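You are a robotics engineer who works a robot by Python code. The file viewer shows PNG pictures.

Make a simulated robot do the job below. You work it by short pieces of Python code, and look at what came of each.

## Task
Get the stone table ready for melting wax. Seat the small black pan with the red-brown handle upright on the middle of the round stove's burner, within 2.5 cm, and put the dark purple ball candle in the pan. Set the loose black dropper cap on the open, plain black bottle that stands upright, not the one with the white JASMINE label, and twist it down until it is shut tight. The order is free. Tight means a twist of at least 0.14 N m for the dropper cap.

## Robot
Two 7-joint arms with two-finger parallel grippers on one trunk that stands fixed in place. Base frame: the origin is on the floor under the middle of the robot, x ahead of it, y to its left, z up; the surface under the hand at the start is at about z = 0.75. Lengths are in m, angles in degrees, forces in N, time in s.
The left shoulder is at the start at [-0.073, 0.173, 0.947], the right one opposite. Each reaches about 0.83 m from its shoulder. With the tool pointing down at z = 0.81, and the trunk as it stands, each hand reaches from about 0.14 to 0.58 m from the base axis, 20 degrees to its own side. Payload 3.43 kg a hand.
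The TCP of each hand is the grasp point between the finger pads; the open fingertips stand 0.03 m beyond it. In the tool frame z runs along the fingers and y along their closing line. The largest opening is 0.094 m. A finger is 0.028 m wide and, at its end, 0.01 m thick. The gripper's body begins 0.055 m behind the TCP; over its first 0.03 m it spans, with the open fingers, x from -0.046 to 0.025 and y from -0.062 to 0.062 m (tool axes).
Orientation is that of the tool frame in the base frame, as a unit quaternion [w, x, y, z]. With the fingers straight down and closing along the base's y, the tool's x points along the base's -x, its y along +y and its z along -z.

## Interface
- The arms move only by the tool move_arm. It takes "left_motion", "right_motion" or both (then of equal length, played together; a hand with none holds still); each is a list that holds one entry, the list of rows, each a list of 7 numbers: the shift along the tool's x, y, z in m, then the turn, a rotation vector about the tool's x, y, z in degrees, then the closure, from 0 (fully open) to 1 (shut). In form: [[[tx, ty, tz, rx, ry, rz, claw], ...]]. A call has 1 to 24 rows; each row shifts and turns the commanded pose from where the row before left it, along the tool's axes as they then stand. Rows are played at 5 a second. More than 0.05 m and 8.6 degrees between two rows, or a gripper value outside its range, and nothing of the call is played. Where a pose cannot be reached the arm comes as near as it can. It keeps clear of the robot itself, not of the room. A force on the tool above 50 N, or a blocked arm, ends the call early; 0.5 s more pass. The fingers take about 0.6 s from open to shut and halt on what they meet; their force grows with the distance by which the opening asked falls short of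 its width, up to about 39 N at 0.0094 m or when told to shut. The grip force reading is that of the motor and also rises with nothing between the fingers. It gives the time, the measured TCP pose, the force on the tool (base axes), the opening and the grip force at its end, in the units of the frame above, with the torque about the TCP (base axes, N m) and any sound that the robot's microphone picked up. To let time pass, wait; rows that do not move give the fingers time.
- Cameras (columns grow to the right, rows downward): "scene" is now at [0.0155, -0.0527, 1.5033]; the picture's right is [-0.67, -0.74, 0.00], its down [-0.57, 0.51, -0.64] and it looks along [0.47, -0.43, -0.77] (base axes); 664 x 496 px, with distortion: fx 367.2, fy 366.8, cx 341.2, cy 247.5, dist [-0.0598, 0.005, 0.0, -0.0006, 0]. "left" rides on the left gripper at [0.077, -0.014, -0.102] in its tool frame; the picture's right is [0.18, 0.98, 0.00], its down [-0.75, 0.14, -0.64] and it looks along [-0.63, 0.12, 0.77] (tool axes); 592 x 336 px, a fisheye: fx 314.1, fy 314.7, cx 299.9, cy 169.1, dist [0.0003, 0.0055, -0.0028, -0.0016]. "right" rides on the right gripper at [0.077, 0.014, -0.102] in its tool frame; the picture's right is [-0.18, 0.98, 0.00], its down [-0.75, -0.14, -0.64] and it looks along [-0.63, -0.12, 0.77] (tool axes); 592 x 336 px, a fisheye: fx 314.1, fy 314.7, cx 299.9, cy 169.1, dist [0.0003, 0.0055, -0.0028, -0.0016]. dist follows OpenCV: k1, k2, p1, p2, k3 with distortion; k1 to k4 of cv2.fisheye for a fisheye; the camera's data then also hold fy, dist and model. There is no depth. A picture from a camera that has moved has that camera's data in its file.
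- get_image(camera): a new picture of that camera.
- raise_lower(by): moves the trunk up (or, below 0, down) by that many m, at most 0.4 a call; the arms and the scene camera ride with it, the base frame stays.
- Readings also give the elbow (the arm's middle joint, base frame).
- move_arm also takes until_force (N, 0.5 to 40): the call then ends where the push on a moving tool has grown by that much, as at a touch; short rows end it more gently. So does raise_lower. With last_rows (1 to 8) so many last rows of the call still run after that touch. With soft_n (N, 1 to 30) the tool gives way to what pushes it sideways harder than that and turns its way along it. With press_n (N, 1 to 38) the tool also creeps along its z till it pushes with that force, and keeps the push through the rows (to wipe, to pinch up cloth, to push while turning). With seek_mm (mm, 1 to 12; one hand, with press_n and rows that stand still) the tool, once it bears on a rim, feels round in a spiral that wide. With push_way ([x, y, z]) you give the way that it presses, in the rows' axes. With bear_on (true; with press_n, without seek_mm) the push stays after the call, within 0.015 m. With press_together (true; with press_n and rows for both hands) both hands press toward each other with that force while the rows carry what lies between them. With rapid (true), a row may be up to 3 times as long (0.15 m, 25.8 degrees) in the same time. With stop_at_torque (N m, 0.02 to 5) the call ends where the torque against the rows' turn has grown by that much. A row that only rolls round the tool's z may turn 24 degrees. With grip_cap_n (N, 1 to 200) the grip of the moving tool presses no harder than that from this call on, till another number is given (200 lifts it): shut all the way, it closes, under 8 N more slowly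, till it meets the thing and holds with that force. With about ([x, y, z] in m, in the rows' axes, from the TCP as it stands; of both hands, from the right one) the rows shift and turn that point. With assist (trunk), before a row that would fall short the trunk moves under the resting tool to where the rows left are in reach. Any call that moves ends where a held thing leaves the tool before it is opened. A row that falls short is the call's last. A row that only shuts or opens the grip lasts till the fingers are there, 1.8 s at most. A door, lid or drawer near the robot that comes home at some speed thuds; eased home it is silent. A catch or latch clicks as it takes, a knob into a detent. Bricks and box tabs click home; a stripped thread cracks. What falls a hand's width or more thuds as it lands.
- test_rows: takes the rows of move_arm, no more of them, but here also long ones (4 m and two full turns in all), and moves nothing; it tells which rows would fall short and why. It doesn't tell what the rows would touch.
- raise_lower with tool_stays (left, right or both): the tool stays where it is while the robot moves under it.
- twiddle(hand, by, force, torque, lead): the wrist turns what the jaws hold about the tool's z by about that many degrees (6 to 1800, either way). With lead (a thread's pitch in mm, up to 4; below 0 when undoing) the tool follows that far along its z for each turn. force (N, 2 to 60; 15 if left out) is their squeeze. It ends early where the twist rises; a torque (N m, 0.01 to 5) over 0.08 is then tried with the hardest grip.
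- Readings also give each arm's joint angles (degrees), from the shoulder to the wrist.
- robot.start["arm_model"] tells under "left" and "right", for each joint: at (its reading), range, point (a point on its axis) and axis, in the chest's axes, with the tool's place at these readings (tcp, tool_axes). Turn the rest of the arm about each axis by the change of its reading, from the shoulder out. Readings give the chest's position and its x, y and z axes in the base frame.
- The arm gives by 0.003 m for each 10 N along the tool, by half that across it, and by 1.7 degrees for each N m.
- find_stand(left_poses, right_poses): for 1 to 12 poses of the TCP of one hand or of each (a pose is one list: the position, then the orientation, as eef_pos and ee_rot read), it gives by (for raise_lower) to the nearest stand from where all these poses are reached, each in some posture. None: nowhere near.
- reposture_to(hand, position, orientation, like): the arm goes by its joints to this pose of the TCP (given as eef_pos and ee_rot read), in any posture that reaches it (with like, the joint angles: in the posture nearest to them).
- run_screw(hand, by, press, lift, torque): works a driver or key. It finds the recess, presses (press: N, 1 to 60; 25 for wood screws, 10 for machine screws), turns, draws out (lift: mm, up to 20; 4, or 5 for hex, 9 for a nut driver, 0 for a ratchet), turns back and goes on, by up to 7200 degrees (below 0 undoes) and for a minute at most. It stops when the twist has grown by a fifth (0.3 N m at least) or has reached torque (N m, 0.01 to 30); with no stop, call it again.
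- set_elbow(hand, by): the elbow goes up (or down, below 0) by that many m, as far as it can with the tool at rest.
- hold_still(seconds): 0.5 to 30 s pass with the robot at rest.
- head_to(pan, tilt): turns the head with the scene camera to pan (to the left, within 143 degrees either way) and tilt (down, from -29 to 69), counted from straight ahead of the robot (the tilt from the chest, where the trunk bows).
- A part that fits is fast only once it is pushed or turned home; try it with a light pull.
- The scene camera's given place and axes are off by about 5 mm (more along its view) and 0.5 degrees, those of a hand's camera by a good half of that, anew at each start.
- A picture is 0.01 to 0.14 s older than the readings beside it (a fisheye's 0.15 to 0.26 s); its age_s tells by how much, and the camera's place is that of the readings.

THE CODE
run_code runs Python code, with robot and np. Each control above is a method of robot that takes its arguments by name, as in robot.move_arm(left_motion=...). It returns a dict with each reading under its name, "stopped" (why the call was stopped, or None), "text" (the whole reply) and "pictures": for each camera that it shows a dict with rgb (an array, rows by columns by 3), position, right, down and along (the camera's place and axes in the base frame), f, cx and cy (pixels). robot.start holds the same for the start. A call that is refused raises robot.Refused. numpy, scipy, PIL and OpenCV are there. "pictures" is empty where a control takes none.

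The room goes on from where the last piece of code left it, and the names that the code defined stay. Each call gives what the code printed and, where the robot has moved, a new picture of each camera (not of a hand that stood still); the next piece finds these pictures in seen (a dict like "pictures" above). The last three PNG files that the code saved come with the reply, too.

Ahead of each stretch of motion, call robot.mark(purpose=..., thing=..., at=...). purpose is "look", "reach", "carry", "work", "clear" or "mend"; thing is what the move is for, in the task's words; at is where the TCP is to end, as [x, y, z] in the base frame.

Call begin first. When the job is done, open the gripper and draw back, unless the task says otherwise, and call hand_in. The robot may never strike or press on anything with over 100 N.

Request:
begin()

```text
The code runs in /workdir/runs/start0.
time_s: 0.0
left_eef_pos: [0.2963, -0.0231, 1.0998]
left_ee_rot: [0.0, 0.0, 1.0, -0.001]
left_ft_force: [0.3, 0.3, 0.2]
left_torque: [0.03, 0.02, 0.01]
left_grip_width: 0.094
left_grasp_force: 0.0
left_joint angles: [-45.6, 20.9, 2.7, 69.3, -22.0, 97.6, 45.0]
left_elbow: [0.0809, 0.1728, 1.2298]
right_eef_pos: [0.3236, -0.3345, 1.0176]
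right_ee_rot: [0.0, 0.0, 1.0, 0.0]
right_ft_force: [-0.4, 0.1, 0.1]
right_torque: [0.03, 0.02, 0.0]
right_grip_width: 0.0939
right_grasp_force: 0.1
right_joint angles: [7.6, 2.6, 2.1, 83.5, -18.9, 81.8, -6.6]
right_elbow: [0.0311, -0.286, 1.2328]
trunk travel left (down, up): [-0.225, 0.11]
chest position: [-0.1018, 0.0009, 0.9518]
chest axes: [[0.9847, 0.0, -0.1744], [0.0, 1.0, 0.0], [0.1744, 0.0, 0.9847]]
head pan, tilt: [-41.9, 50.4]
at 0 s; pictures: scene, right, left
```

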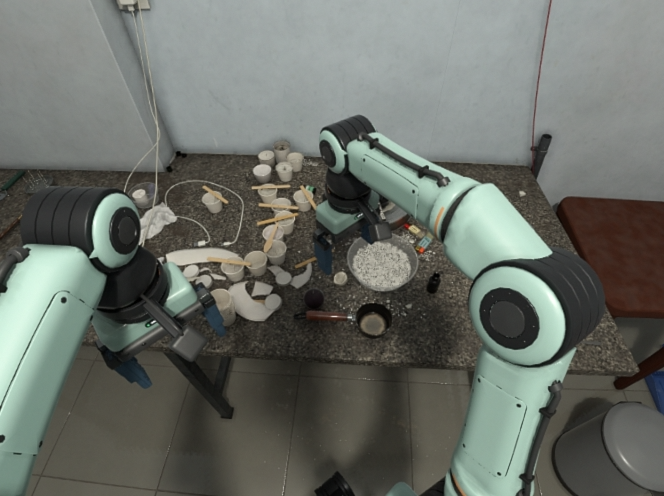

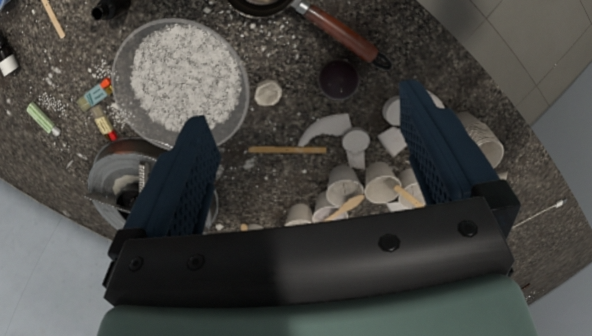

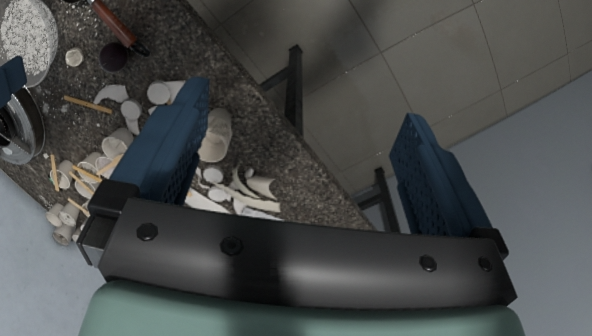

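```python
import cv2, os, json
from PIL import Image
print(robot.start.keys())
P=robot.start['pictures']
for k,v in P.items():
    print(k,{a:(b if a!='rgb' else b.shape) for a,b in v.items()})
print(robot.start['arm_model'])
def save(rgb,name,crop=None,s=3):
    if crop: 
        x0,y0,x1,y1=crop; rgb=rgb[y0:y1,x0:x1]
    im=cv2.resize(rgb,None,fx=s,fy=s,interpolation=cv2.INTER_CUBIC)
    Image.fromarray(im).save(name)
save(P['scene']['rgb'],'s0.png',(230,130,560,380),4)
save(P['right']['rgb'],'r0.png',None,2.5)
save(P['left']['rgb'],'l0.png',(0,0,300,250),4)
```

```text
dict_keys(['stopped', 'text', 'time_s', 'left_eef_pos', 'left_ee_rot', 'left_ft_force', 'left_torque', 'left_grip_width', 'left_grasp_force', 'left_joint angles', 'left_elbow', 'right_eef_pos', 'right_ee_rot', 'right_ft_force', 'right_torque', 'right_grip_width', 'right_grasp_force', 'right_joint angles', 'right_elbow', 'trunk travel left (down, up)', 'chest position', 'chest axes', 'head pan, tilt', 'pictures', 'arm_model'])
scene {'position': array([ 0.0155, -0.0527,  1.5033]), 'right': array([-0.6678, -0.7443,  0.    ]), 'down': array([-0.5732,  0.5144, -0.6378]), 'along': array([ 0.4747, -0.426 , -0.7702]), 'f': 367.2, 'cx': 341.2, 'cy': 247.5, 'fy': 366.8, 'dist': array([-0.0598,  0.005 ,  0.    , -0.0006,  0.    ]), 'model': 'radial', 'age_s': 0.037, 'rgb': (496, 664, 3)}
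right {'position': array([ 0.245 , -0.3183,  1.1191]), 'right': array([1.832e-01, 9.831e-01, 1.000e-04]), 'down': array([ 0.7535, -0.1405,  0.6422]), 'along': array([ 0.6314, -0.1176, -0.7665]), 'f': 314.1, 'cx': 299.9, 'cy': 169.1, 'fy': 314.7, 'dist': array([ 0.0003,  0.0055, -0.0028, -0.0016]), 'model': 'fisheye', 'age_s': 0.209, 'rgb': (336, 592, 3)}
left {'position': array([ 0.2193, -0.0384,  1.1999]), 'right': array([-0.1837,  0.983 ,  0.0021]), 'down': array([0.7545, 0.1395, 0.6413]), 'along': array([ 0.6301,  0.1194, -0.7673]), 'f': 314.1, 'cx': 299.9, 'cy': 169.1, 'fy': 314.7, 'dist': array([ 0.0003,  0.0055, -0.0028, -0.0016]), 'model': 'fisheye', 'age_s': 0.187, 'rgb': (336, 592, 3)}
{'left': {'at': [-45.61, 20.9, 2.71, 69.29, -21.96, 97.6, 44.99], 'range': [[-129.0, 129.0], [-84.0, 118.0], [-147.0, 147.0], [2.0, 147.0], [-164.0, 164.0], [-115.0, 115.0], [-172.0, 172.0]], 'point': [[0.03, 0.1192, -0.1485], [0.03, 0.1734, 0.0], [0.0541, 0.1813, 0.0933], [0.1324, 0.1718, 0.3078], [0.1965, 0.1176, 0.365], [0.3315, -0.0242, 0.4162], [0.3437, -0.0242, 0.3472]], 'axis': [[0.0, 0.3429, 0.9394], [0.7146, 0.6571, -0.2399], [-0.2496, -0.0809, -0.965], [0.7447, 0.621, -0.2446], [-0.6673, 0.7007, -0.2527], [0.6961, 0.7073, 0.1233], [-0.1745, 0.0001, 0.9847]], 'slides': [False, False, False, False, False, False, False], 'tcp': [0.3673, -0.0242, 0.2143], 'tool_axes': [[-0.9847, -0.0001, -0.1745], [0.0, 1.0, -0.0001], [0.1745, -0.0001, -0.9847]]}, 'right': {'at': [7.64, 2.6, 2.09, 83.47, -18.9, 81.79, -6.63], 'range': [[-129.0, 129.0], [-84.0, 118.0], [-147.0, 147.0], [2.0, 147.0], [-164.0, 164.0], [-115.0, 115.0], [-172.0, 172.0]], 'point': [[0.03, -0.1192, -0.1485], [0.03, -0.1734, 0.0], [0.0344, -0.2071, 0.0906], [0.0798, -0.2884, 0.2992], [0.1719, -0.3112, 0.3355], [0.3729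, -0.3344, 0.3418], [0.3851, -0.3344, 0.2728]], 'axis': [[0.0, 0.3429, -0.9394], [0.133, 0.931, 0.3399], [0.045, -0.3482, 0.9363], [0.0968, 0.9344, 0.3428], [0.993, -0.1143, 0.0311], [0.1137, 0.9933, 0.0203], [0.1746, 0.0001, -0.9846]], 'slides': [False, False, False, False, False, False, False], 'tcp': [0.4087, -0.3344, 0.1399], 'tool_axes': [[-0.9846, 0.0001, -0.1746], [0.0001, 1.0, 0.0002], [0.1746, 0.0001, -0.9846]]}}
at 0 s; pictures: s0.png, r0.png, l0.png
```

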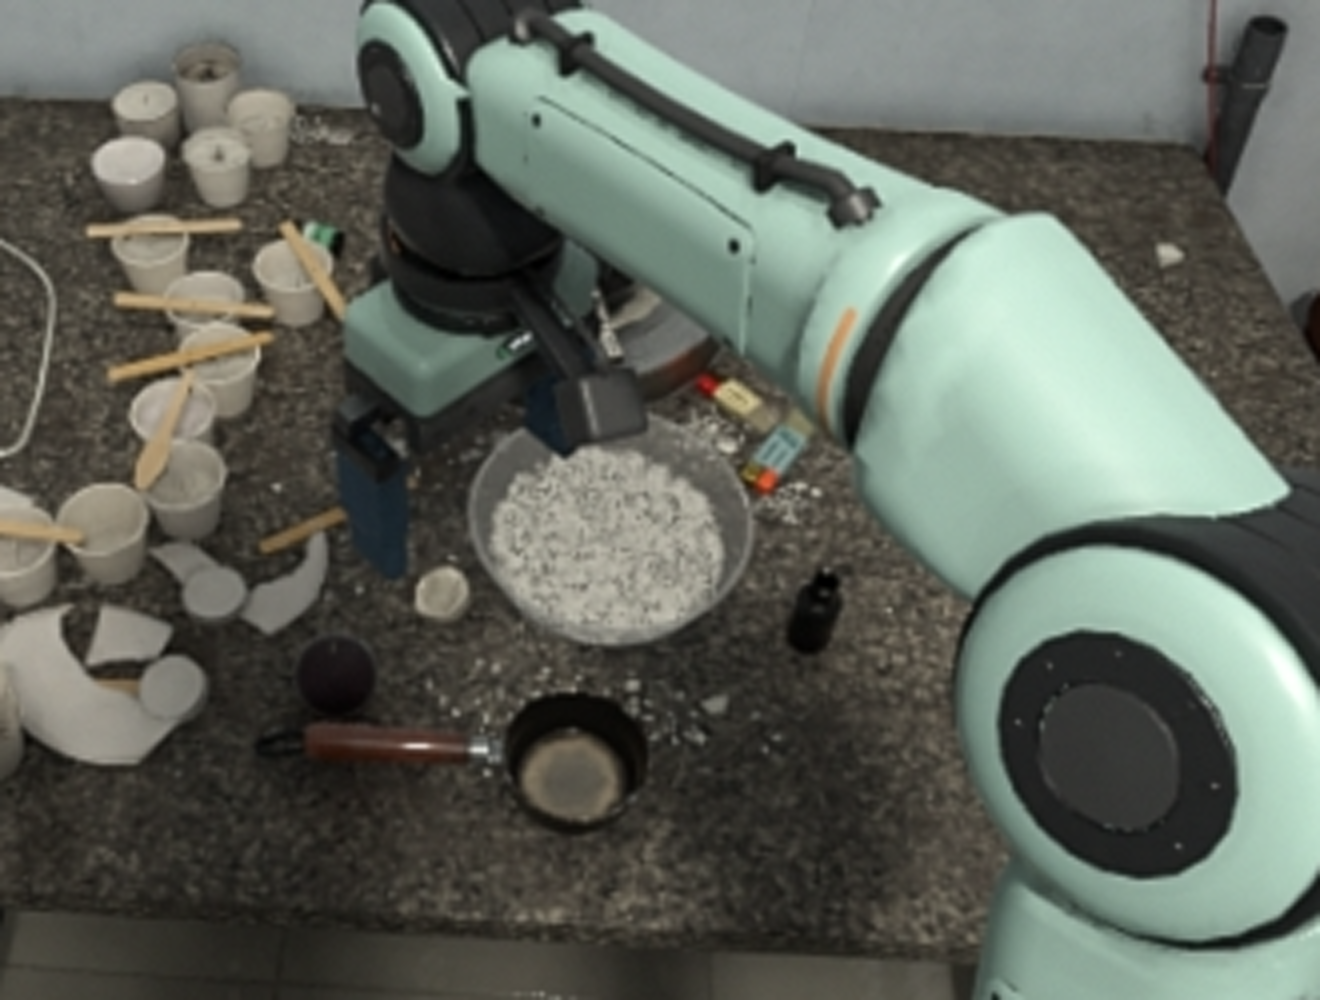

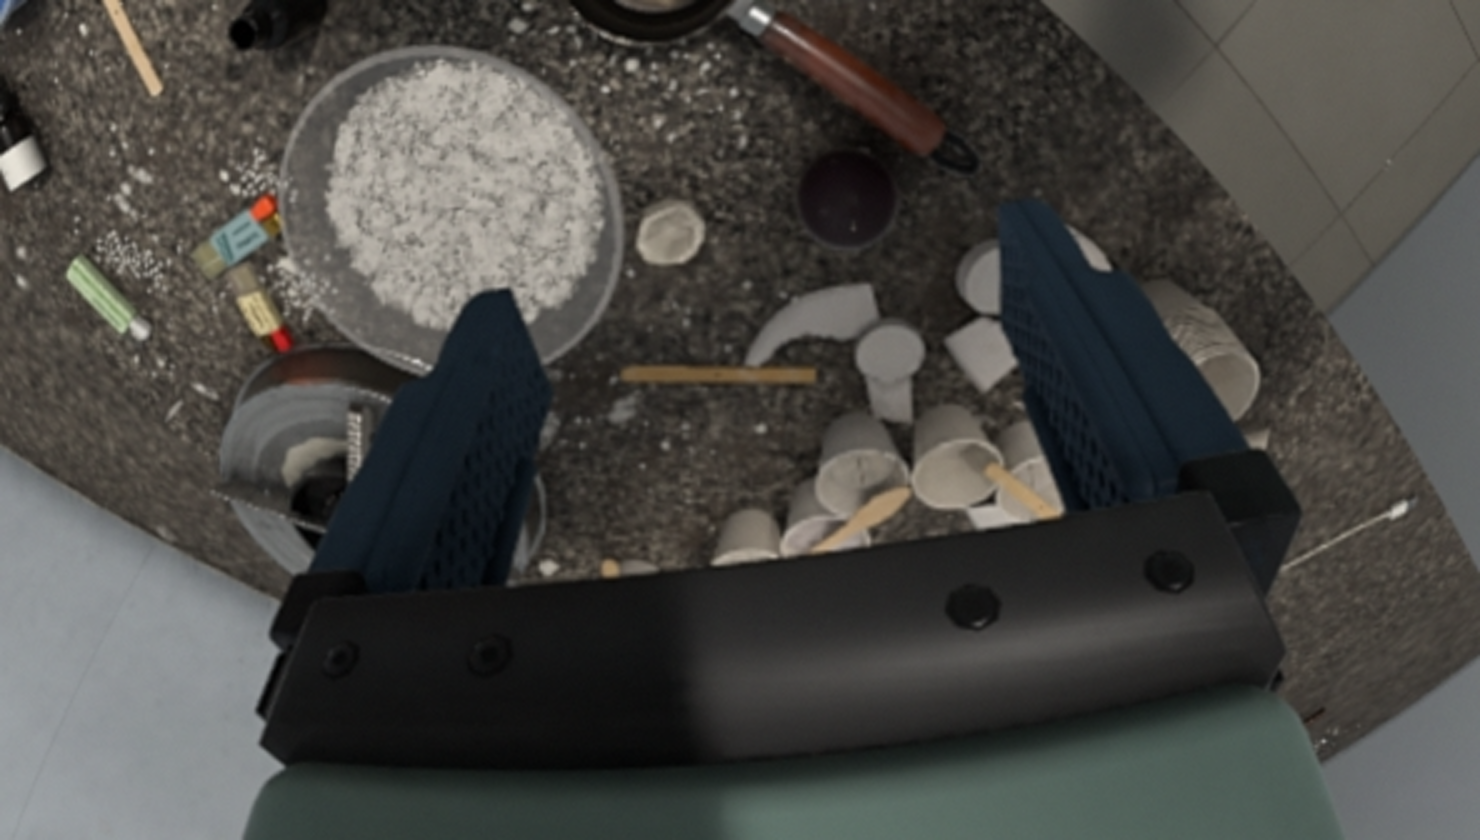

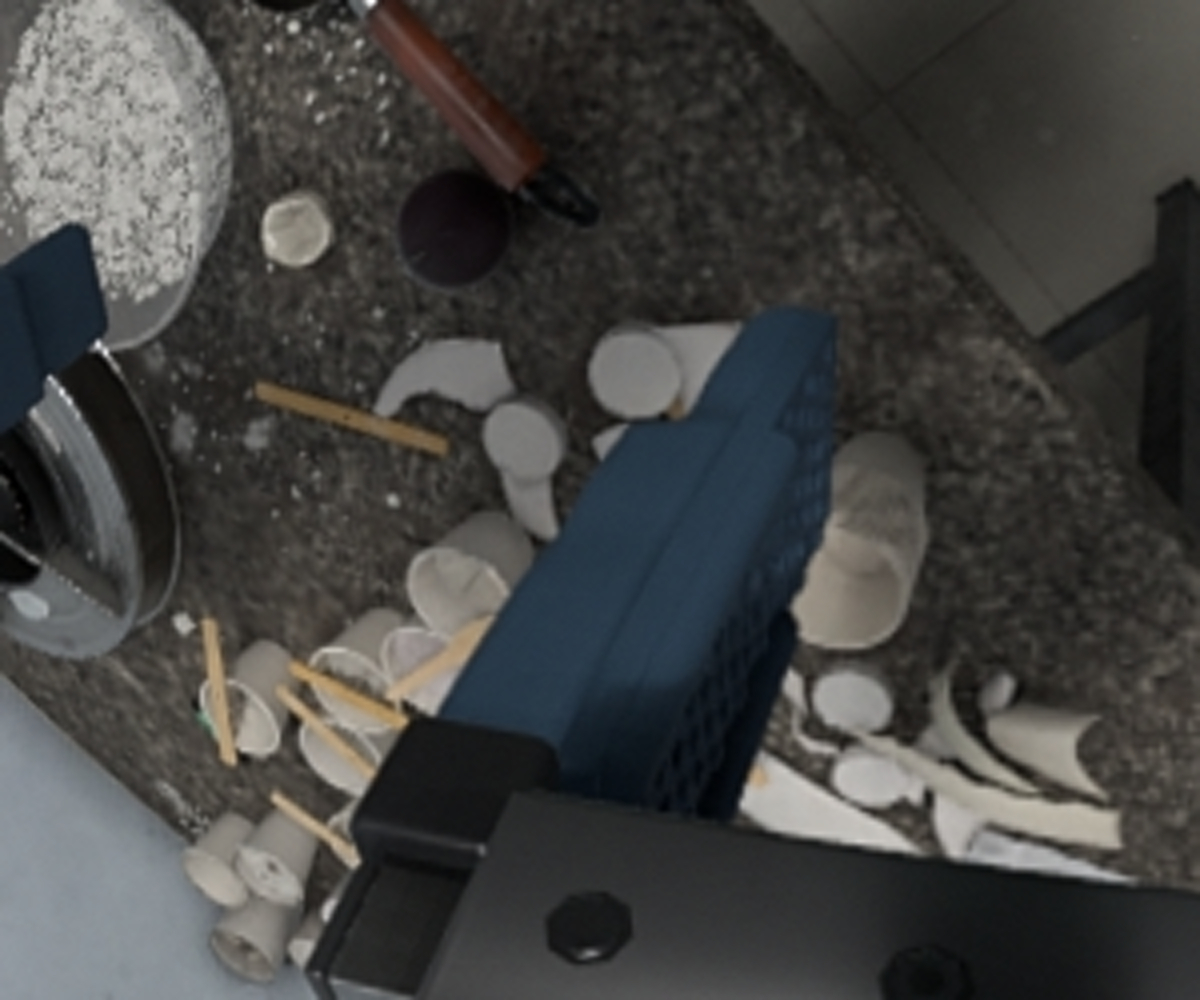

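```python
from scipy.spatial.transform import Rotation as Rot
np.set_printoptions(precision=4,suppress=True)
def KD(c):
    return np.array([[c['f'],0,c['cx']],[0,c['fy'],c['cy']],[0,0,1.]]),np.array(c['dist'],float)
def Rc(c): return np.stack([c['right'],c['down'],c['along']],1)
def ray(c,u,v):
    K,D=KD(c); p=np.array([[[u,v]]],float)
    if c['model']=='fisheye':
        x=(u-c['cx'])/c['f']; y=(v-c['cy'])/c['fy']; rd=np.hypot(x,y); th=rd
        for _ in range(20):
            t2=th*th; th=rd/(1+D[0]*t2+D[1]*t2**2+D[2]*t2**3+D[3]*t2**4)
        d=np.array([x/rd*np.sin(th),y/rd*np.sin(th),np.cos(th)])
    else:
        n=cv2.undistortPointsIter(p,K,D,None,None,(cv2.TERM_CRITERIA_COUNT|cv2.TERM_CRITERIA_EPS,50,1e-9))[0,0]; d=np.array([n[0],n[1],1.])
    d=Rc(c)@d
    return np.array(c['position']),d/np.linalg.norm(d)
def proj(c,X):
    X=np.atleast_2d(np.array(X,float)); K,D=KD(c)
    q=(X-c['position'])@Rc(c)
    if c['model']=='fisheye':
        r=np.hypot(q[:,0],q[:,1]); th=np.arctan2(r,q[:,2]); t2=th*th
        rd=th*(1+D[0]*t2+D[1]*t2**2+D[2]*t2**3+D[3]*t2**4)
        return np.stack([c['cx']+c['f']*rd*q[:,0]/r,c['cy']+c['fy']*rd*q[:,1]/r],1)
    return cv2.projectPoints(q,np.zeros(3),np.zeros(3),K,D)[0][:,0]
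def onz(c,u,v,z):
    o,d=ray(c,u,v); return o+d*(z-o[2])/d[2]
def tri(*obs):
    A=np.zeros((3,3));b=np.zeros(3);R=[]
    for c,u,v in obs:
        o,d=ray(c,u,v); M=np.eye(3)-np.outer(d,d); A+=M;b+=M@o;R.append((o,M))
    X=np.linalg.solve(A,b)
    return X,np.array([np.linalg.norm(M@(X-o)) for o,M in R])
def zoom(c,name,crop,s=6,gam=1.0,grid=10,pts=None):
    x0,y0,x1,y1=crop; rgb=c['rgb'][y0:y1,x0:x1]
    im=cv2.resize(rgb,None,fx=s,fy=s,interpolation=cv2.INTER_CUBIC)
    im=(255*(im/255.)**gam).astype(np.uint8).copy()
    if grid:
        for x in range((x0//grid+1)*grid,x1,grid):
            X=int((x-x0+.5)*s); cv2.line(im,(X,0),(X,8),(255,255,0),1); cv2.putText(im,str(x),(X-12,20),0,.38,(255,255,0),1)
        for y in range((y0//grid+1)*grid,y1,grid):
            Y=int((y-y0+.5)*s); cv2.line(im,(0,Y),(8,Y),(255,255,0),1); cv2.putText(im,str(y),(10,Y+4),0,.38,(255,255,0),1)
    if pts is not None:
        for u,v in proj(c,pts):
            cv2.circle(im,(int((u-x0+.5)*s),int((v-y0+.5)*s)),1,(0,255,0),-1)
    Image.fromarray(im).save(name)
S0,R0,L0=P['scene'],P['right'],P['left']
def s4(x,y): return (S0,230+x/4-.5,130+y/4-.5)
def r25(x,y): return (R0,x/2.5-.5,y/2.5-.5)
def l4(x,y): return (L0,x/4-.5,y/4-.5)
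print('ball',tri(s4(336,675),r25(847,199),l4(455,229)))
print('tealight',tri(s4(442,592),r25(671,232),l4(297,230)))
print('stick end',tri(s4(263,547),r25(815,376),l4(446,447)))
print('handle end',tri(s4(306,743),r25(935,141),l4(530,172)))
print('handle front',tri(s4(470,748),r25(768,24),l4(380,5)))
print('loop tip',tri(s4(257,745),r25(975,166),l4(597,218)))
print('bottle mouth',tri(s4(826,579),r25(243,35)))
print('red cap',tri(s4(707,384),r25(282,340)))
print('orange cap',tri(s4(765,482),r25(264,208)))
zoom(S0,'a.png',(280,260,460,360),7,0.6)
zoom(R0,'b.png',(0,0,200,140),6,0.6)
zoom(S0,'c.png',(430,140,664,400),4,0.7,20)
```

```text
ball (array([ 0.3984, -0.3029,  0.7726]), array([0.0052, 0.0034, 0.0024]))
tealight (array([ 0.4055, -0.3919,  0.763 ]), array([0.0051, 0.0035, 0.0018]))
stick end (array([ 0.5115, -0.333 ,  0.7565]), array([0.0062, 0.0034, 0.0036]))
handle end (array([ 0.3696, -0.2599,  0.7841]), array([0.0045, 0.0038, 0.0016]))
handle front (array([ 0.3066, -0.3255,  0.7811]), array([0.0043, 0.004 , 0.0016]))
loop tip (array([ 0.3907, -0.2396,  0.7729]), array([0.0054, 0.0026, 0.0035]))
bottle mouth (array([ 0.2433, -0.5621,  0.7849]), array([0.0016, 0.0016]))
red cap (array([ 0.4593, -0.7201,  0.6767]), array([0.0026, 0.0026]))
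orange cap (array([ 0.3516, -0.6557,  0.7045]), array([0.0004, 0.0004]))
at 0 s; pictures: a.png, b.png, c.png
```

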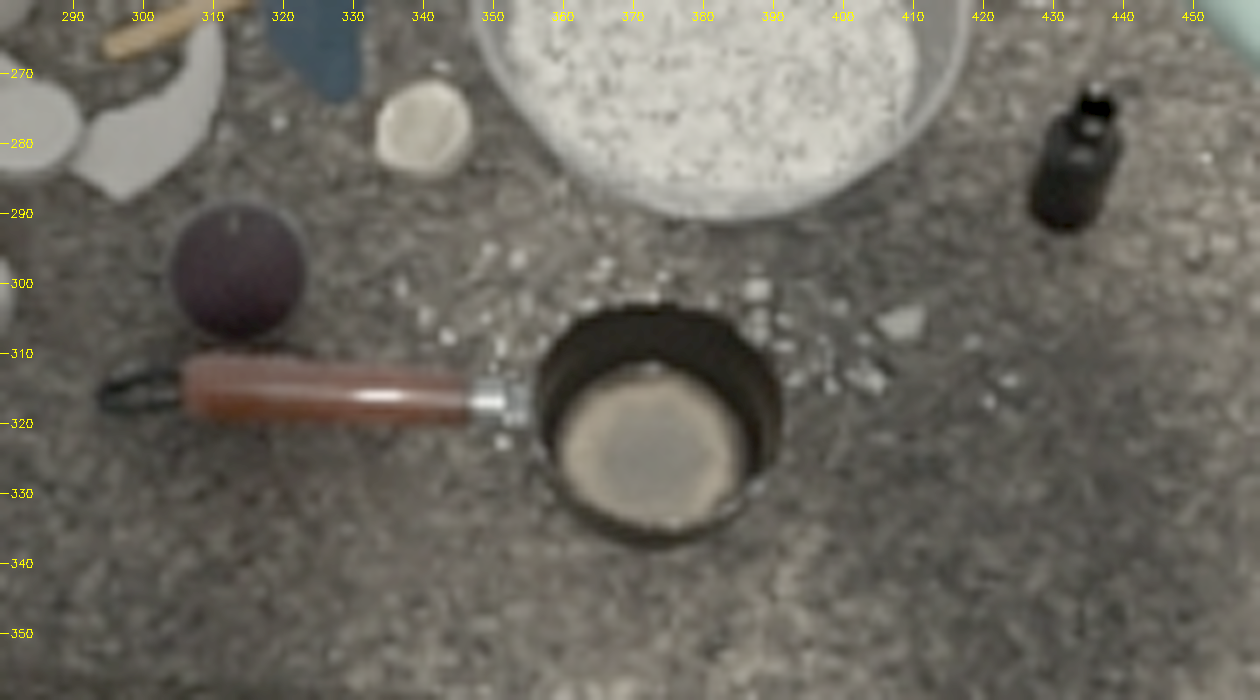

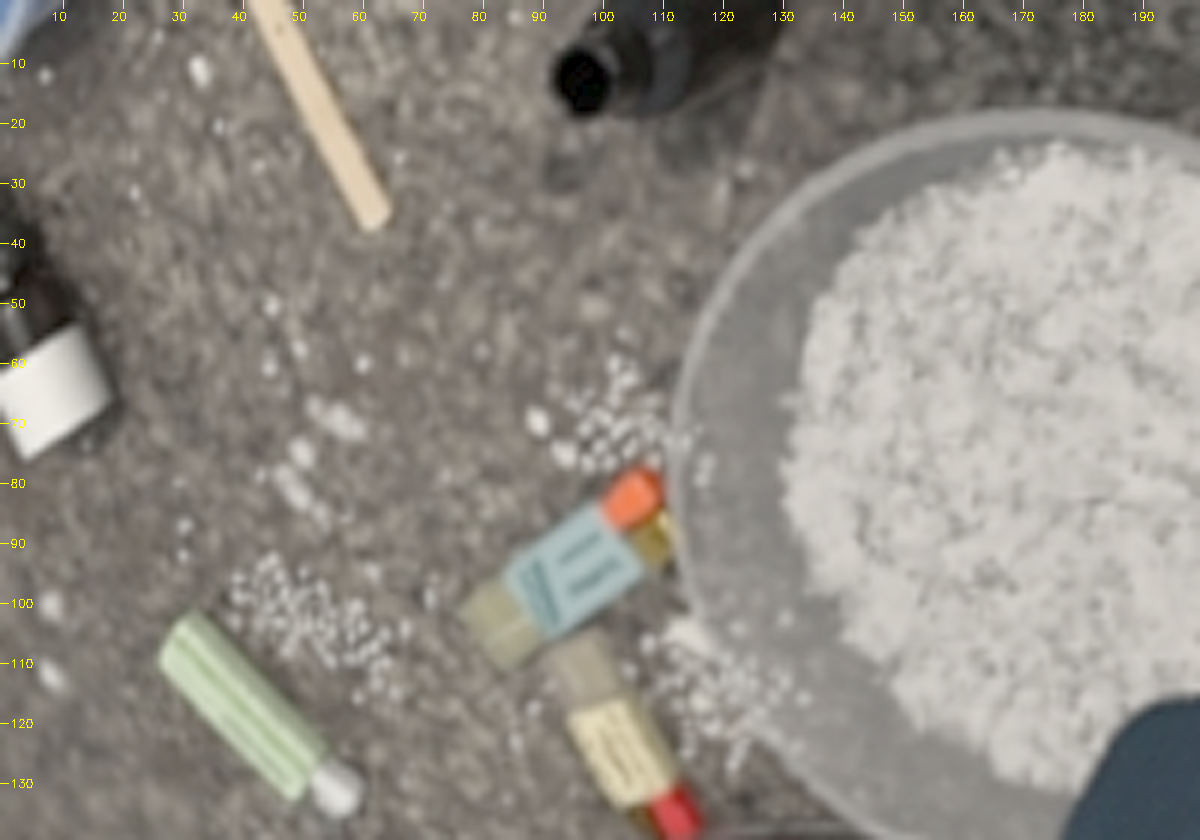

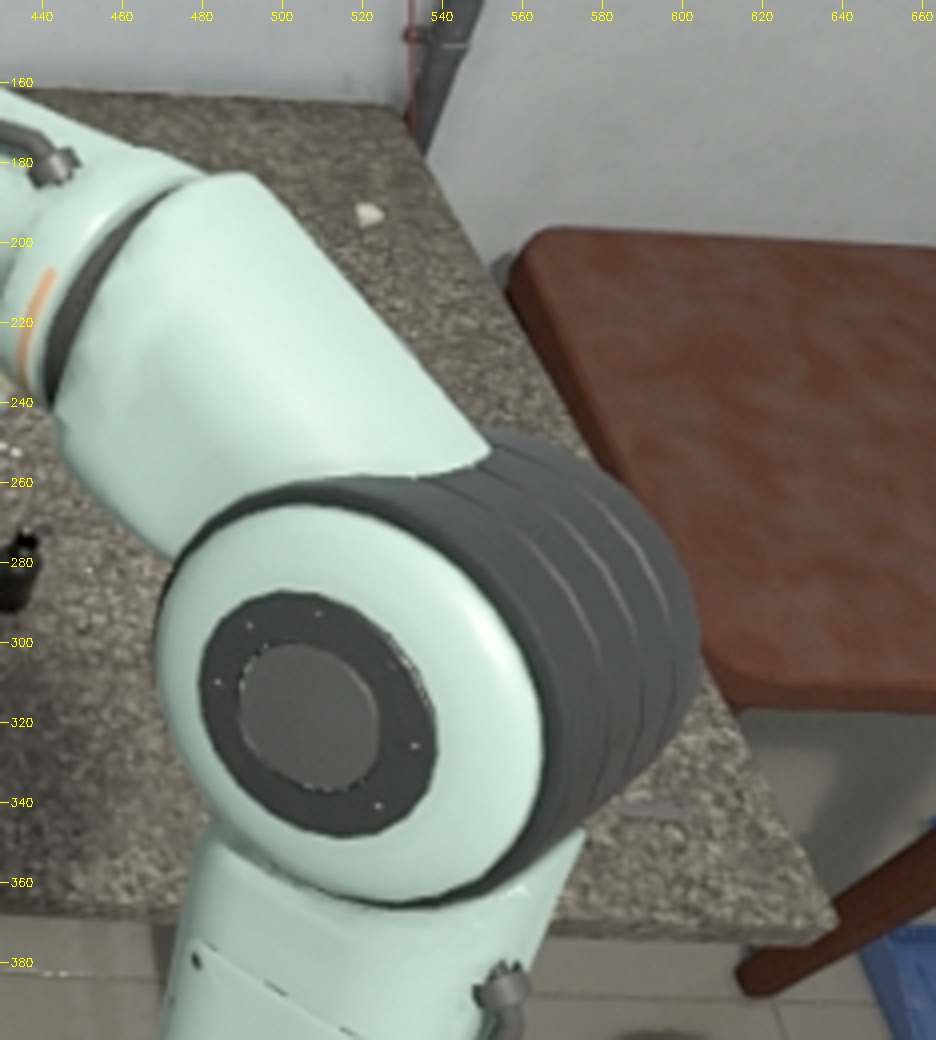

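```python
def z7(x,y): return (S0,280+x/7-.5,260+y/7-.5)
for z in (0.75,0.78,0.79,0.80):
    pts=[onz(*z7(*p),z) for p in [(536,415),(783,415),(660,303),(660,547)]]
    print(z,np.mean(pts,0),np.linalg.norm(pts[0]-pts[1]),np.linalg.norm(pts[2]-pts[3]))
pts=[onz(*z7(*p),0.753) for p in [(560,452),(742,452),(652,372),(652,530)]]
print('floor',np.mean(pts,0),np.linalg.norm(pts[0]-pts[1]),np.linalg.norm(pts[2]-pts[3]))
print('burner',tri(r25(330,500),l4(-10,490)))
print('bottle base',onz(*z7(1065,200),0.75))
for z in (0.8,0.82,0.84): print(z,onz(*r25(330,500),z),onz(*l4(0,490),z))
def quat(R):
    q=Rot.from_matrix(R).as_quat(); return [q[3],q[0],q[1],q[2]]
def Rq(q): return Rot.from_quat([q[1],q[2],q[3],q[0]]).as_matrix()
RD=np.diag([-1.,1,-1])
def Rz(a): return Rot.from_euler('z',a,degrees=True).as_matrix()
def Ry(a): return Rot.from_euler('y',a,degrees=True).as_matrix()
def Rx(a): return Rot.from_euler('x',a,degrees=True).as_matrix()
def ori(yaw,tilt=0,roll=0):
    # tilt>0: the fingers lean forward (along the yawed x)
    return Rz(yaw)@Ry(-tilt)@Rx(roll)@RD
print(ori(0,30)[:,2])
for t in (0,15,30,45):
    for p,y in (([0.33,-0.30,0.79],-134),([0.42,-0.50,0.88],-40),([0.40,-0.52,0.88],-35)):
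        try:
            r=robot.find_stand(right_poses=[list(p)+quat(ori(y,t))]); print(t,p,y,r['text'])
        except robot.Refused as e: print('ref',e)
zoom(R0,'a.png',(70,120,240,250),7,0.6)
zoom(L0,'b.png',(0,70,110,190),8,0.6)
```

```text
0.75 [ 0.2704 -0.382   0.75  ] 0.08124490266806875 0.08989238497853705
0.78 [ 0.2602 -0.3689  0.78  ] 0.07800934302378076 0.08631244133144281
0.79 [ 0.2568 -0.3645  0.79  ] 0.07693082314235151 0.08511912678241139
0.8 [ 0.2534 -0.3601  0.8   ] 0.07585230326092218 0.08392581223337989
floor [ 0.2627 -0.3702  0.753 ] 0.05902608138621283 0.05713969029860578
burner (array([ 0.587 , -0.7226,  0.7302]), array([0.0044, 0.0044]))
bottle base [ 0.2356 -0.548   0.75  ]
0.8 [ 0.5209 -0.647   0.8   ] [ 0.5361 -0.6153  0.8   ]
0.82 [ 0.5036 -0.6264  0.82  ] [ 0.5203 -0.5864  0.82  ]
0.84 [ 0.4863 -0.6058  0.84  ] [ 0.5044 -0.5576  0.84  ]
[ 0.5    0.    -0.866]
0 [0.33, -0.3, 0.79] -134 by: 0.0
0 [0.42, -0.5, 0.88] -40 by: 0.1
0 [0.4, -0.52, 0.88] -35 by: 0.1
15 [0.33, -0.3, 0.79] -134 by: 0.0
15 [0.42, -0.5, 0.88] -40 by: 0.1
15 [0.4, -0.52, 0.88] -35 by: 0.1
30 [0.33, -0.3, 0.79] -134 by: 0.0
30 [0.42, -0.5, 0.88] -40 by: 0.0
30 [0.4, -0.52, 0.88] -35 by: 0.0
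45 [0.33, -0.3, 0.79] -134 by: 0.1
45 [0.42, -0.5, 0.88] -40 by: 0.0
45 [0.4, -0.52, 0.88] -35 by: 0.0
at 0 s; pictures: scene, a.png, b.png
```

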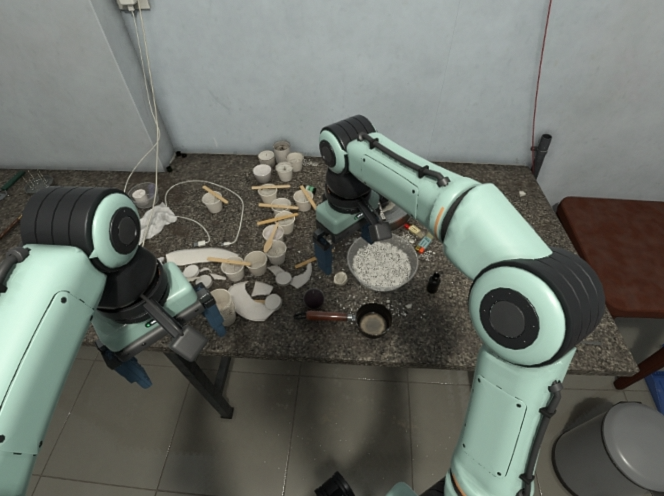

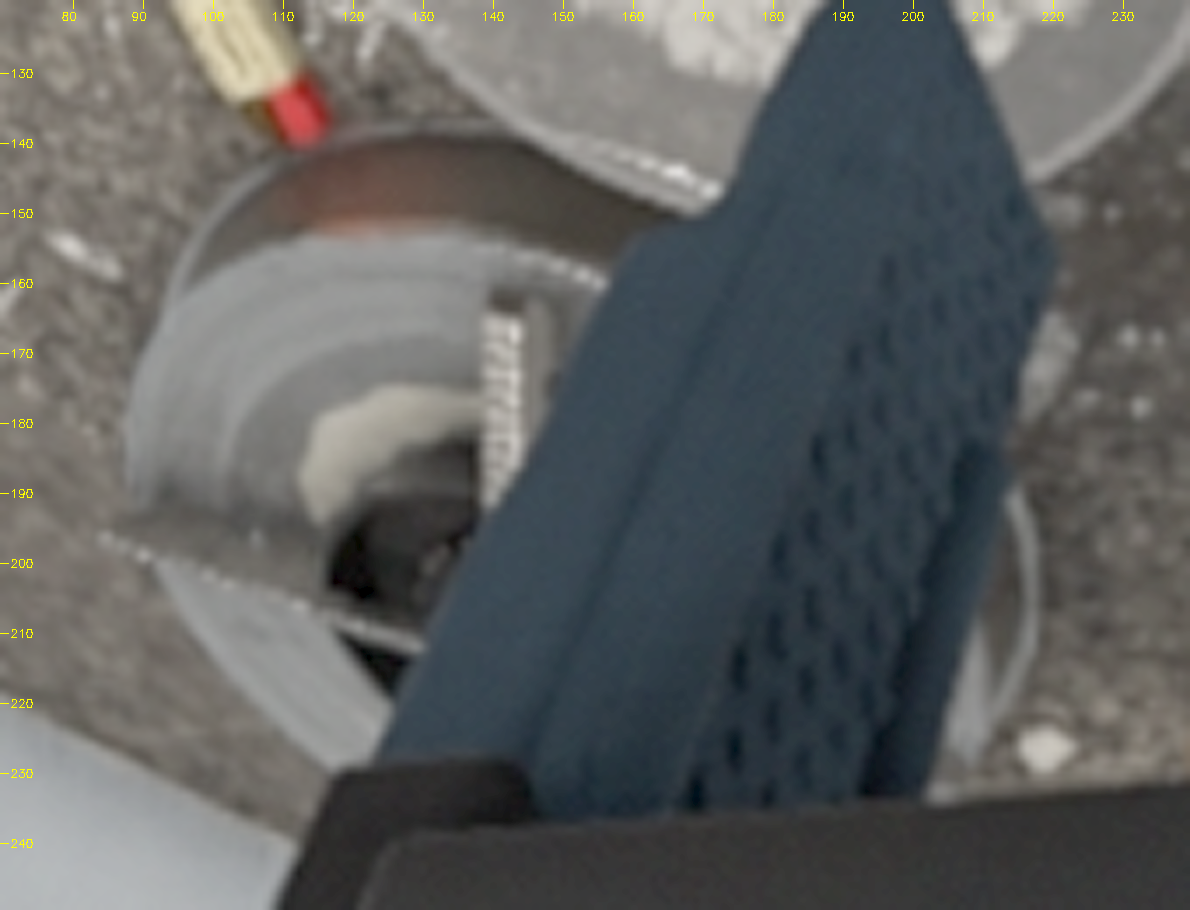

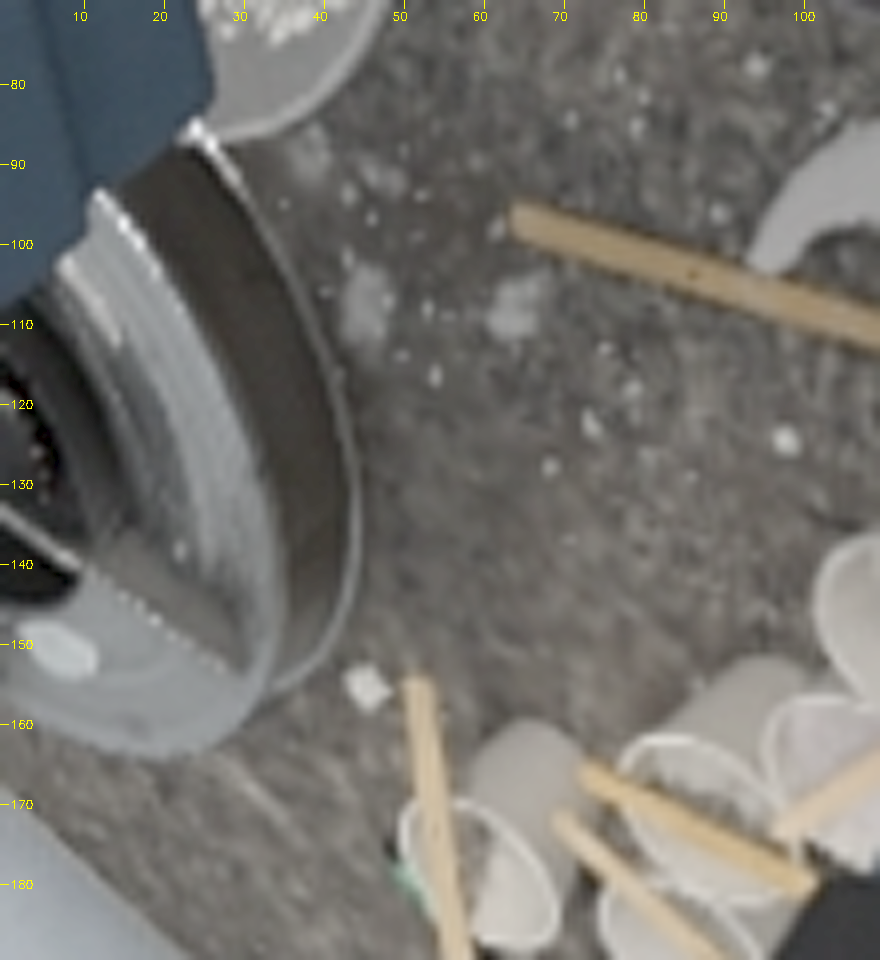

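```python
from scipy.interpolate import PchipInterpolator
from scipy.spatial.transform import RotationSpline, Slerp
state={'left':(np.array(robot.start['left_eef_pos']),Rq(robot.start['left_ee_rot'])),'right':(np.array(robot.start['right_eef_pos']),Rq(robot.start['right_ee_rot']))}
claw={'left':0.,'right':0.}
last=robot.start
def upd(r,show=True):
    global last
    last=r
    for h in ('left','right'):
        if h+'_eef_pos' in r: state[h]=(np.array(r[h+'_eef_pos']),Rq(r[h+'_ee_rot']))
    if show: print(r['text'])
    return r
def cl(w): return float(np.clip(1-w/0.094,0,1))
def poses2rows(p0,R0,ps,Rs,cs):
    rows=[];p,R=p0,R0
    for q,Q,c in zip(ps,Rs,cs):
        rows.append([float(x) for x in R.T@(q-p)]+[float(x) for x in Rot.from_matrix(R.T@Q).as_rotvec(degrees=True)]+[float(c)])
        p,R=q,Q
    return rows
def path(h,wps,v=0.035,w=7.0,n=None,start=None,ease=True):
    """wps: list of (pos,R,claw); smooth path through them"""
    p0,R0=start if start is not None else state[h]
    Ps=[p0]+[np.array(x[0],float) for x in wps]; Rs=[R0]+[x[1] for x in wps]; Cs=[claw[h]]+[x[2] for x in wps]
    t=[0]; rv=[np.zeros(3)]
    for i in range(1,len(Ps)):
        a=np.degrees(Rot.from_matrix(Rs[i-1].T@Rs[i]).magnitude())
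        t.append(t[-1]+max(np.linalg.norm(Ps[i]-Ps[i-1])/v,a/w,0.3))
    t=np.array(t); fp=PchipInterpolator(t,np.array(Ps)); fr=Slerp(t,Rot.from_matrix(Rs))
    N=n or int(np.ceil(t[-1]*(1.15 if ease else 1)))+(1 if ease else 0)
    while True:
        s=np.arange(1,N+1)/N
        if ease:
            a=min(0.25,2.0/N); vm=1/(1-a)
            s=np.where(s<a,vm*s*s/(2*a),np.where(s>1-a,1-vm*(1-s)**2/(2*a),vm*(s-a/2)))
        tt=np.clip(s*t[-1],0,t[-1])
        ps=fp(tt); RR=fr(tt).as_matrix(); cs=np.interp(tt,t,Cs)
        rows=poses2rows(p0,R0,ps,RR,cs); A=np.array(rows)
        if np.linalg.norm(A[:,:3],axis=1).max()<0.049 and np.linalg.norm(A[:,3:6],axis=1).max()<8.5: return rows
        N+=1
def play(h,rows,show=True,**kw):
    for i in range(0,len(rows),24):
        r=robot.move_arm(**{h+'_motion':[rows[i:i+24]]},**kw); claw[h]=rows[i:i+24][-1][6]
        upd(r,show and (i+24>=len(rows) or bool(r['stopped'])))
        if r['stopped']: print('STOPPED',r['stopped']); break
    return r
def test(h,wps,start=None):
    p0,R0=state[h]
    rows=poses2rows(p0,R0,[np.array(x[0],float) for x in wps],[x[1] for x in wps],[x[2] if len(x)>2 else 0 for x in wps])
    return robot.test_rows(**{h+'_motion':[rows]})['text']
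ball=np.array([0.398,-0.303,0.772])
wp=[([0.398,-0.303,0.865],ori(-44),cl(0.075))]
print(test('right',wp+[([0.398,-0.303,0.79],ori(-44),0)]))
rows=path('right',wp); print(len(rows))
robot.mark(purpose='reach',thing='dark purple ball candle',at=[0.398,-0.303,0.79])
r=play('right',rows)
```

```text
every row is in reach
9
time_s: 2.4
left_eef_pos: [0.2963, -0.0232, 1.0998]
left_ee_rot: [0.0, 0.0, 1.0, -0.001]
left_ft_force: [0.5, -0.9, 0.1]
left_torque: [-0.03, 0.02, -0.01]
left_grip_width: 0.094
left_grasp_force: 0.0
left_joint angles: [-45.6, 20.9, 2.7, 69.3, -22.0, 97.6, 45.0]
left_elbow: [0.0809, 0.1728, 1.2298]
right_eef_pos: [0.3985, -0.3045, 0.8666]
right_ee_rot: [0.001, 0.375, 0.927, 0.0]
right_ft_force: [-0.6, -0.3, -0.9]
right_torque: [-0.02, 0.01, -0.03]
right_grip_width: 0.0751
right_grasp_force: 0.1
right_joint angles: [4.5, 21.4, -3.1, 85.1, -19.6, 61.8, 42.6]
right_elbow: [0.1198, -0.2851, 1.1805]
right joints allow a turn about the tool's z of: [140.0, -230.0]
trunk travel left (down, up): [-0.225, 0.11]
chest position: [-0.1018, 0.0009, 0.9518]
chest axes: [[0.9847, 0.0, -0.1745], [0.0, 1.0, 0.0], [0.1745, 0.0, 0.9847]]
head pan, tilt: [-41.9, 50.4]
at 2 s; pictures: scene, right
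```

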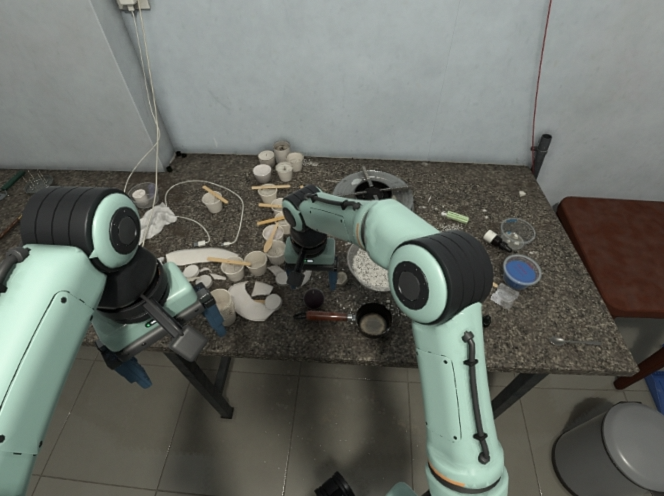

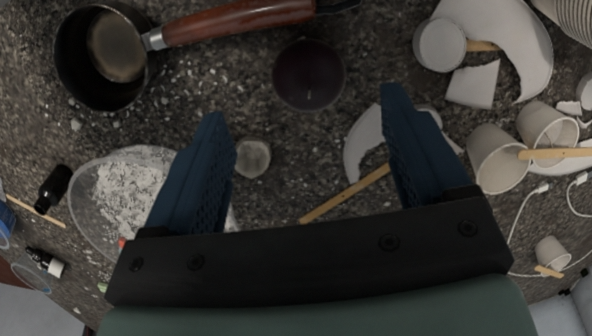

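```python
S1,R1=seen['scene'],seen['right']
print({k:v for k,v in R1.items() if k!='rgb'})
def avg(cam,n=6):
    L=[robot.get_image(camera=cam)['pictures'][cam] for _ in range(n)]
    c=dict(L[-1]); c['rgb']=np.mean([l['rgb'].astype(float) for l in L],0).round().astype(np.uint8); return c
S1=avg('scene');R1=avg('right')
zoom(S1,'a.png',(430,195,610,360),6,0.65)
zoom(S1,'b.png',(320,155,430,225),10,0.7)
zoom(R1,'c.png',(40,0,400,130),4,0.55,20)
```

```text
{'position': array([ 0.3521, -0.2379,  0.9674]), 'right': array([ 0.8163,  0.5777, -0.0002]), 'down': array([ 0.4426, -0.6252,  0.6428]), 'along': array([ 0.3712, -0.5248, -0.7659]), 'f': 314.1, 'cx': 299.9, 'cy': 169.1, 'fy': 314.7, 'dist': array([ 0.0003,  0.0055, -0.0028, -0.0016]), 'model': 'fisheye', 'age_s': 0.216}
at 2 s; pictures: a.png, b.png, c.png
```

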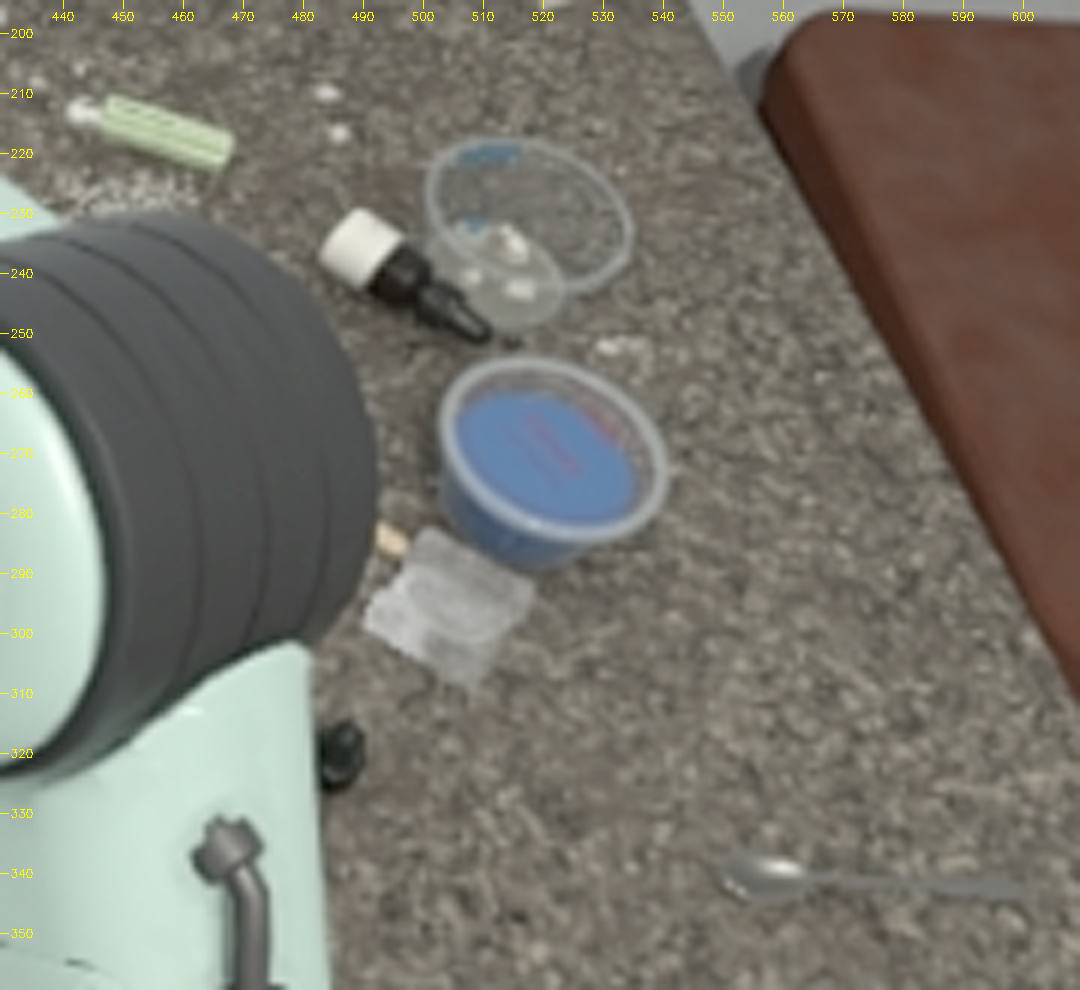

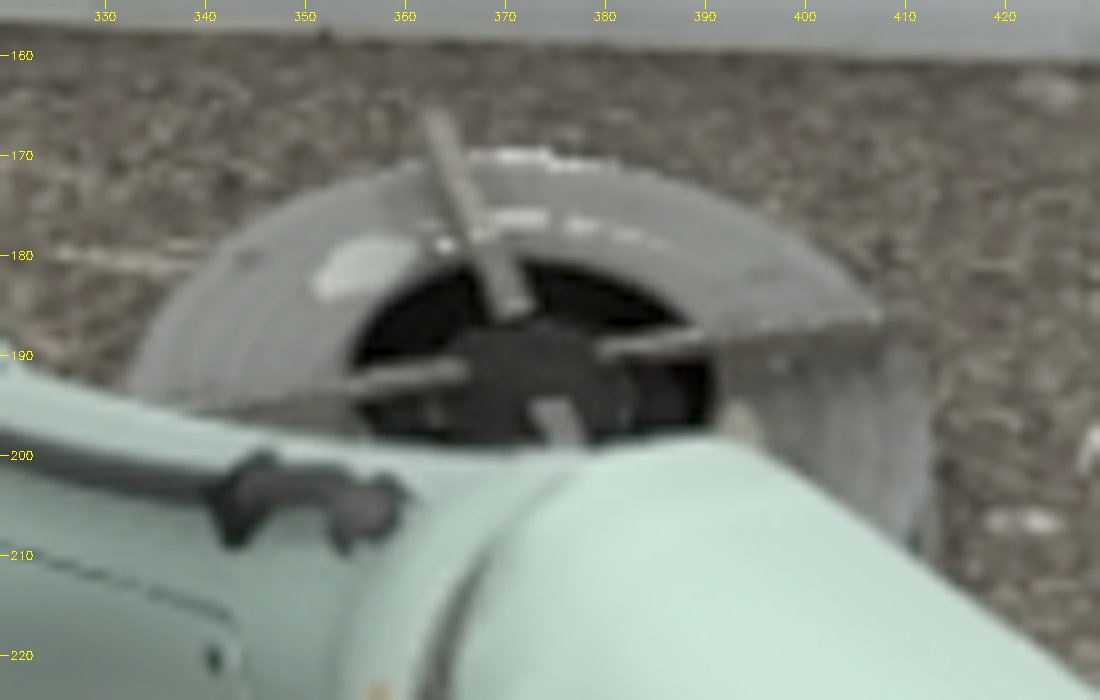

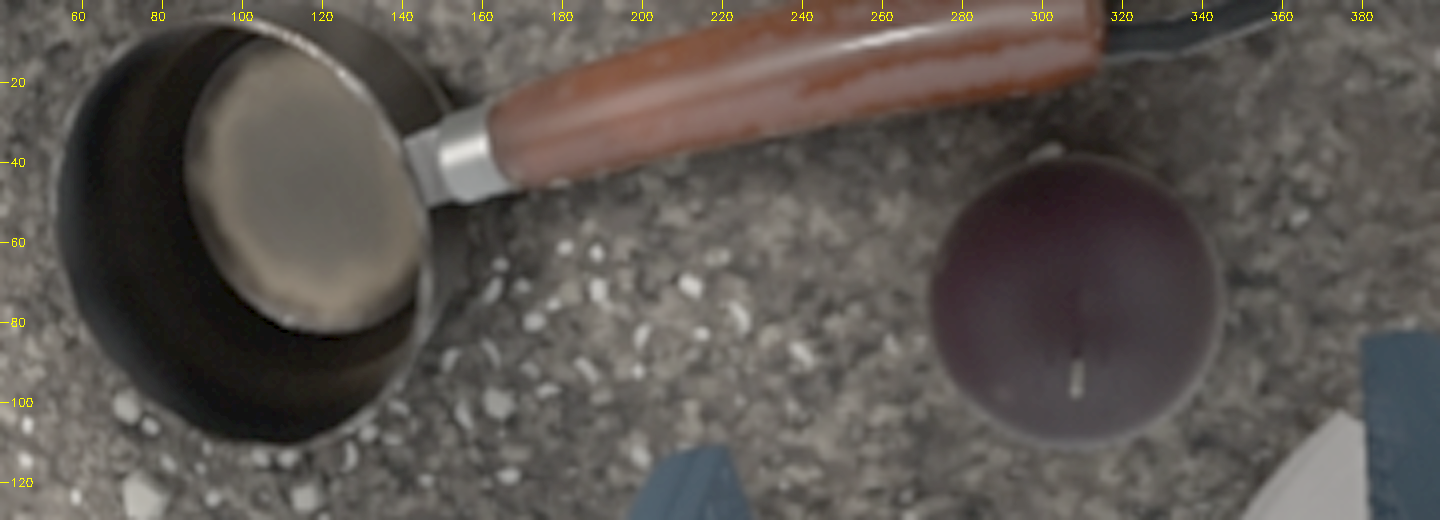

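```python
def ortho(c,z,box,res=0.001):
    x0,x1,y0,y1=box
    xs=np.arange(x1,x0,-res); ys=np.arange(y1,y0,-res)
    X,Y=np.meshgrid(xs,ys,indexing='ij')
    W=np.stack([X.ravel(),Y.ravel(),np.full(X.size,z)],1)
    uv=projf(c,W).astype(np.float32).reshape(X.shape+(2,))
    return cv2.remap(c['rgb'],uv[...,0],uv[...,1],cv2.INTER_CUBIC),xs,ys,uv
def projf(c,X):
    if c['model']=='fisheye': return proj(c,X)
    q=(np.atleast_2d(X)-c['position'])@Rc(c); x=q[:,0]/q[:,2]; y=q[:,1]/q[:,2]; r2=x*x+y*y; k1,k2,p1,p2,k3=c['dist']
    f=1+k1*r2+k2*r2*r2+k3*r2**3
    return np.stack([c['cx']+c['f']*(x*f+2*p1*x*y+p2*(r2+2*x*x)),c['cy']+c['fy']*(y*f+p1*(r2+2*y*y)+2*p2*x*y)],1)
box=(0.1,0.65,-0.75,-0.1)
ims=[ortho(c,0.75,box)[0] for c in (S0,R0,R1,L0)]
g=np.vstack([np.hstack(ims[:2]),np.hstack(ims[2:])])
Image.fromarray((255*(g/255.)**.6).astype(np.uint8)).save('a.png')
print('cap',onz(S1,485.5,322,0.755),onz(S1,487,317,0.785))
def c4(x,y): return (R1,40+x/4-.5,y/4-.5)
print('ball',tri(r25(847,199),l4(455,229),c4(1074,300)),tri(r25(847,199),c4(1074,300)))
o,d1=ray(*c4(928,300));o,d2=ray(*c4(1221,300)); ang=np.arccos(d1@d2); X=tri(r25(847,199),l4(455,229),c4(1074,300))[0]; print('dia',2*np.sin(ang/2)*np.linalg.norm(X-o))
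```

```text
cap [ 0.0911 -0.5645  0.755 ] [ 0.093 -0.557  0.785]
ball (array([ 0.4019, -0.3014,  0.7712]), array([0.0007, 0.0022, 0.0021])) (array([ 0.4029, -0.3013,  0.7719]), array([0.0011, 0.0011]))
dia 0.048624980388346666
at 2 s; pictures: a.png
```

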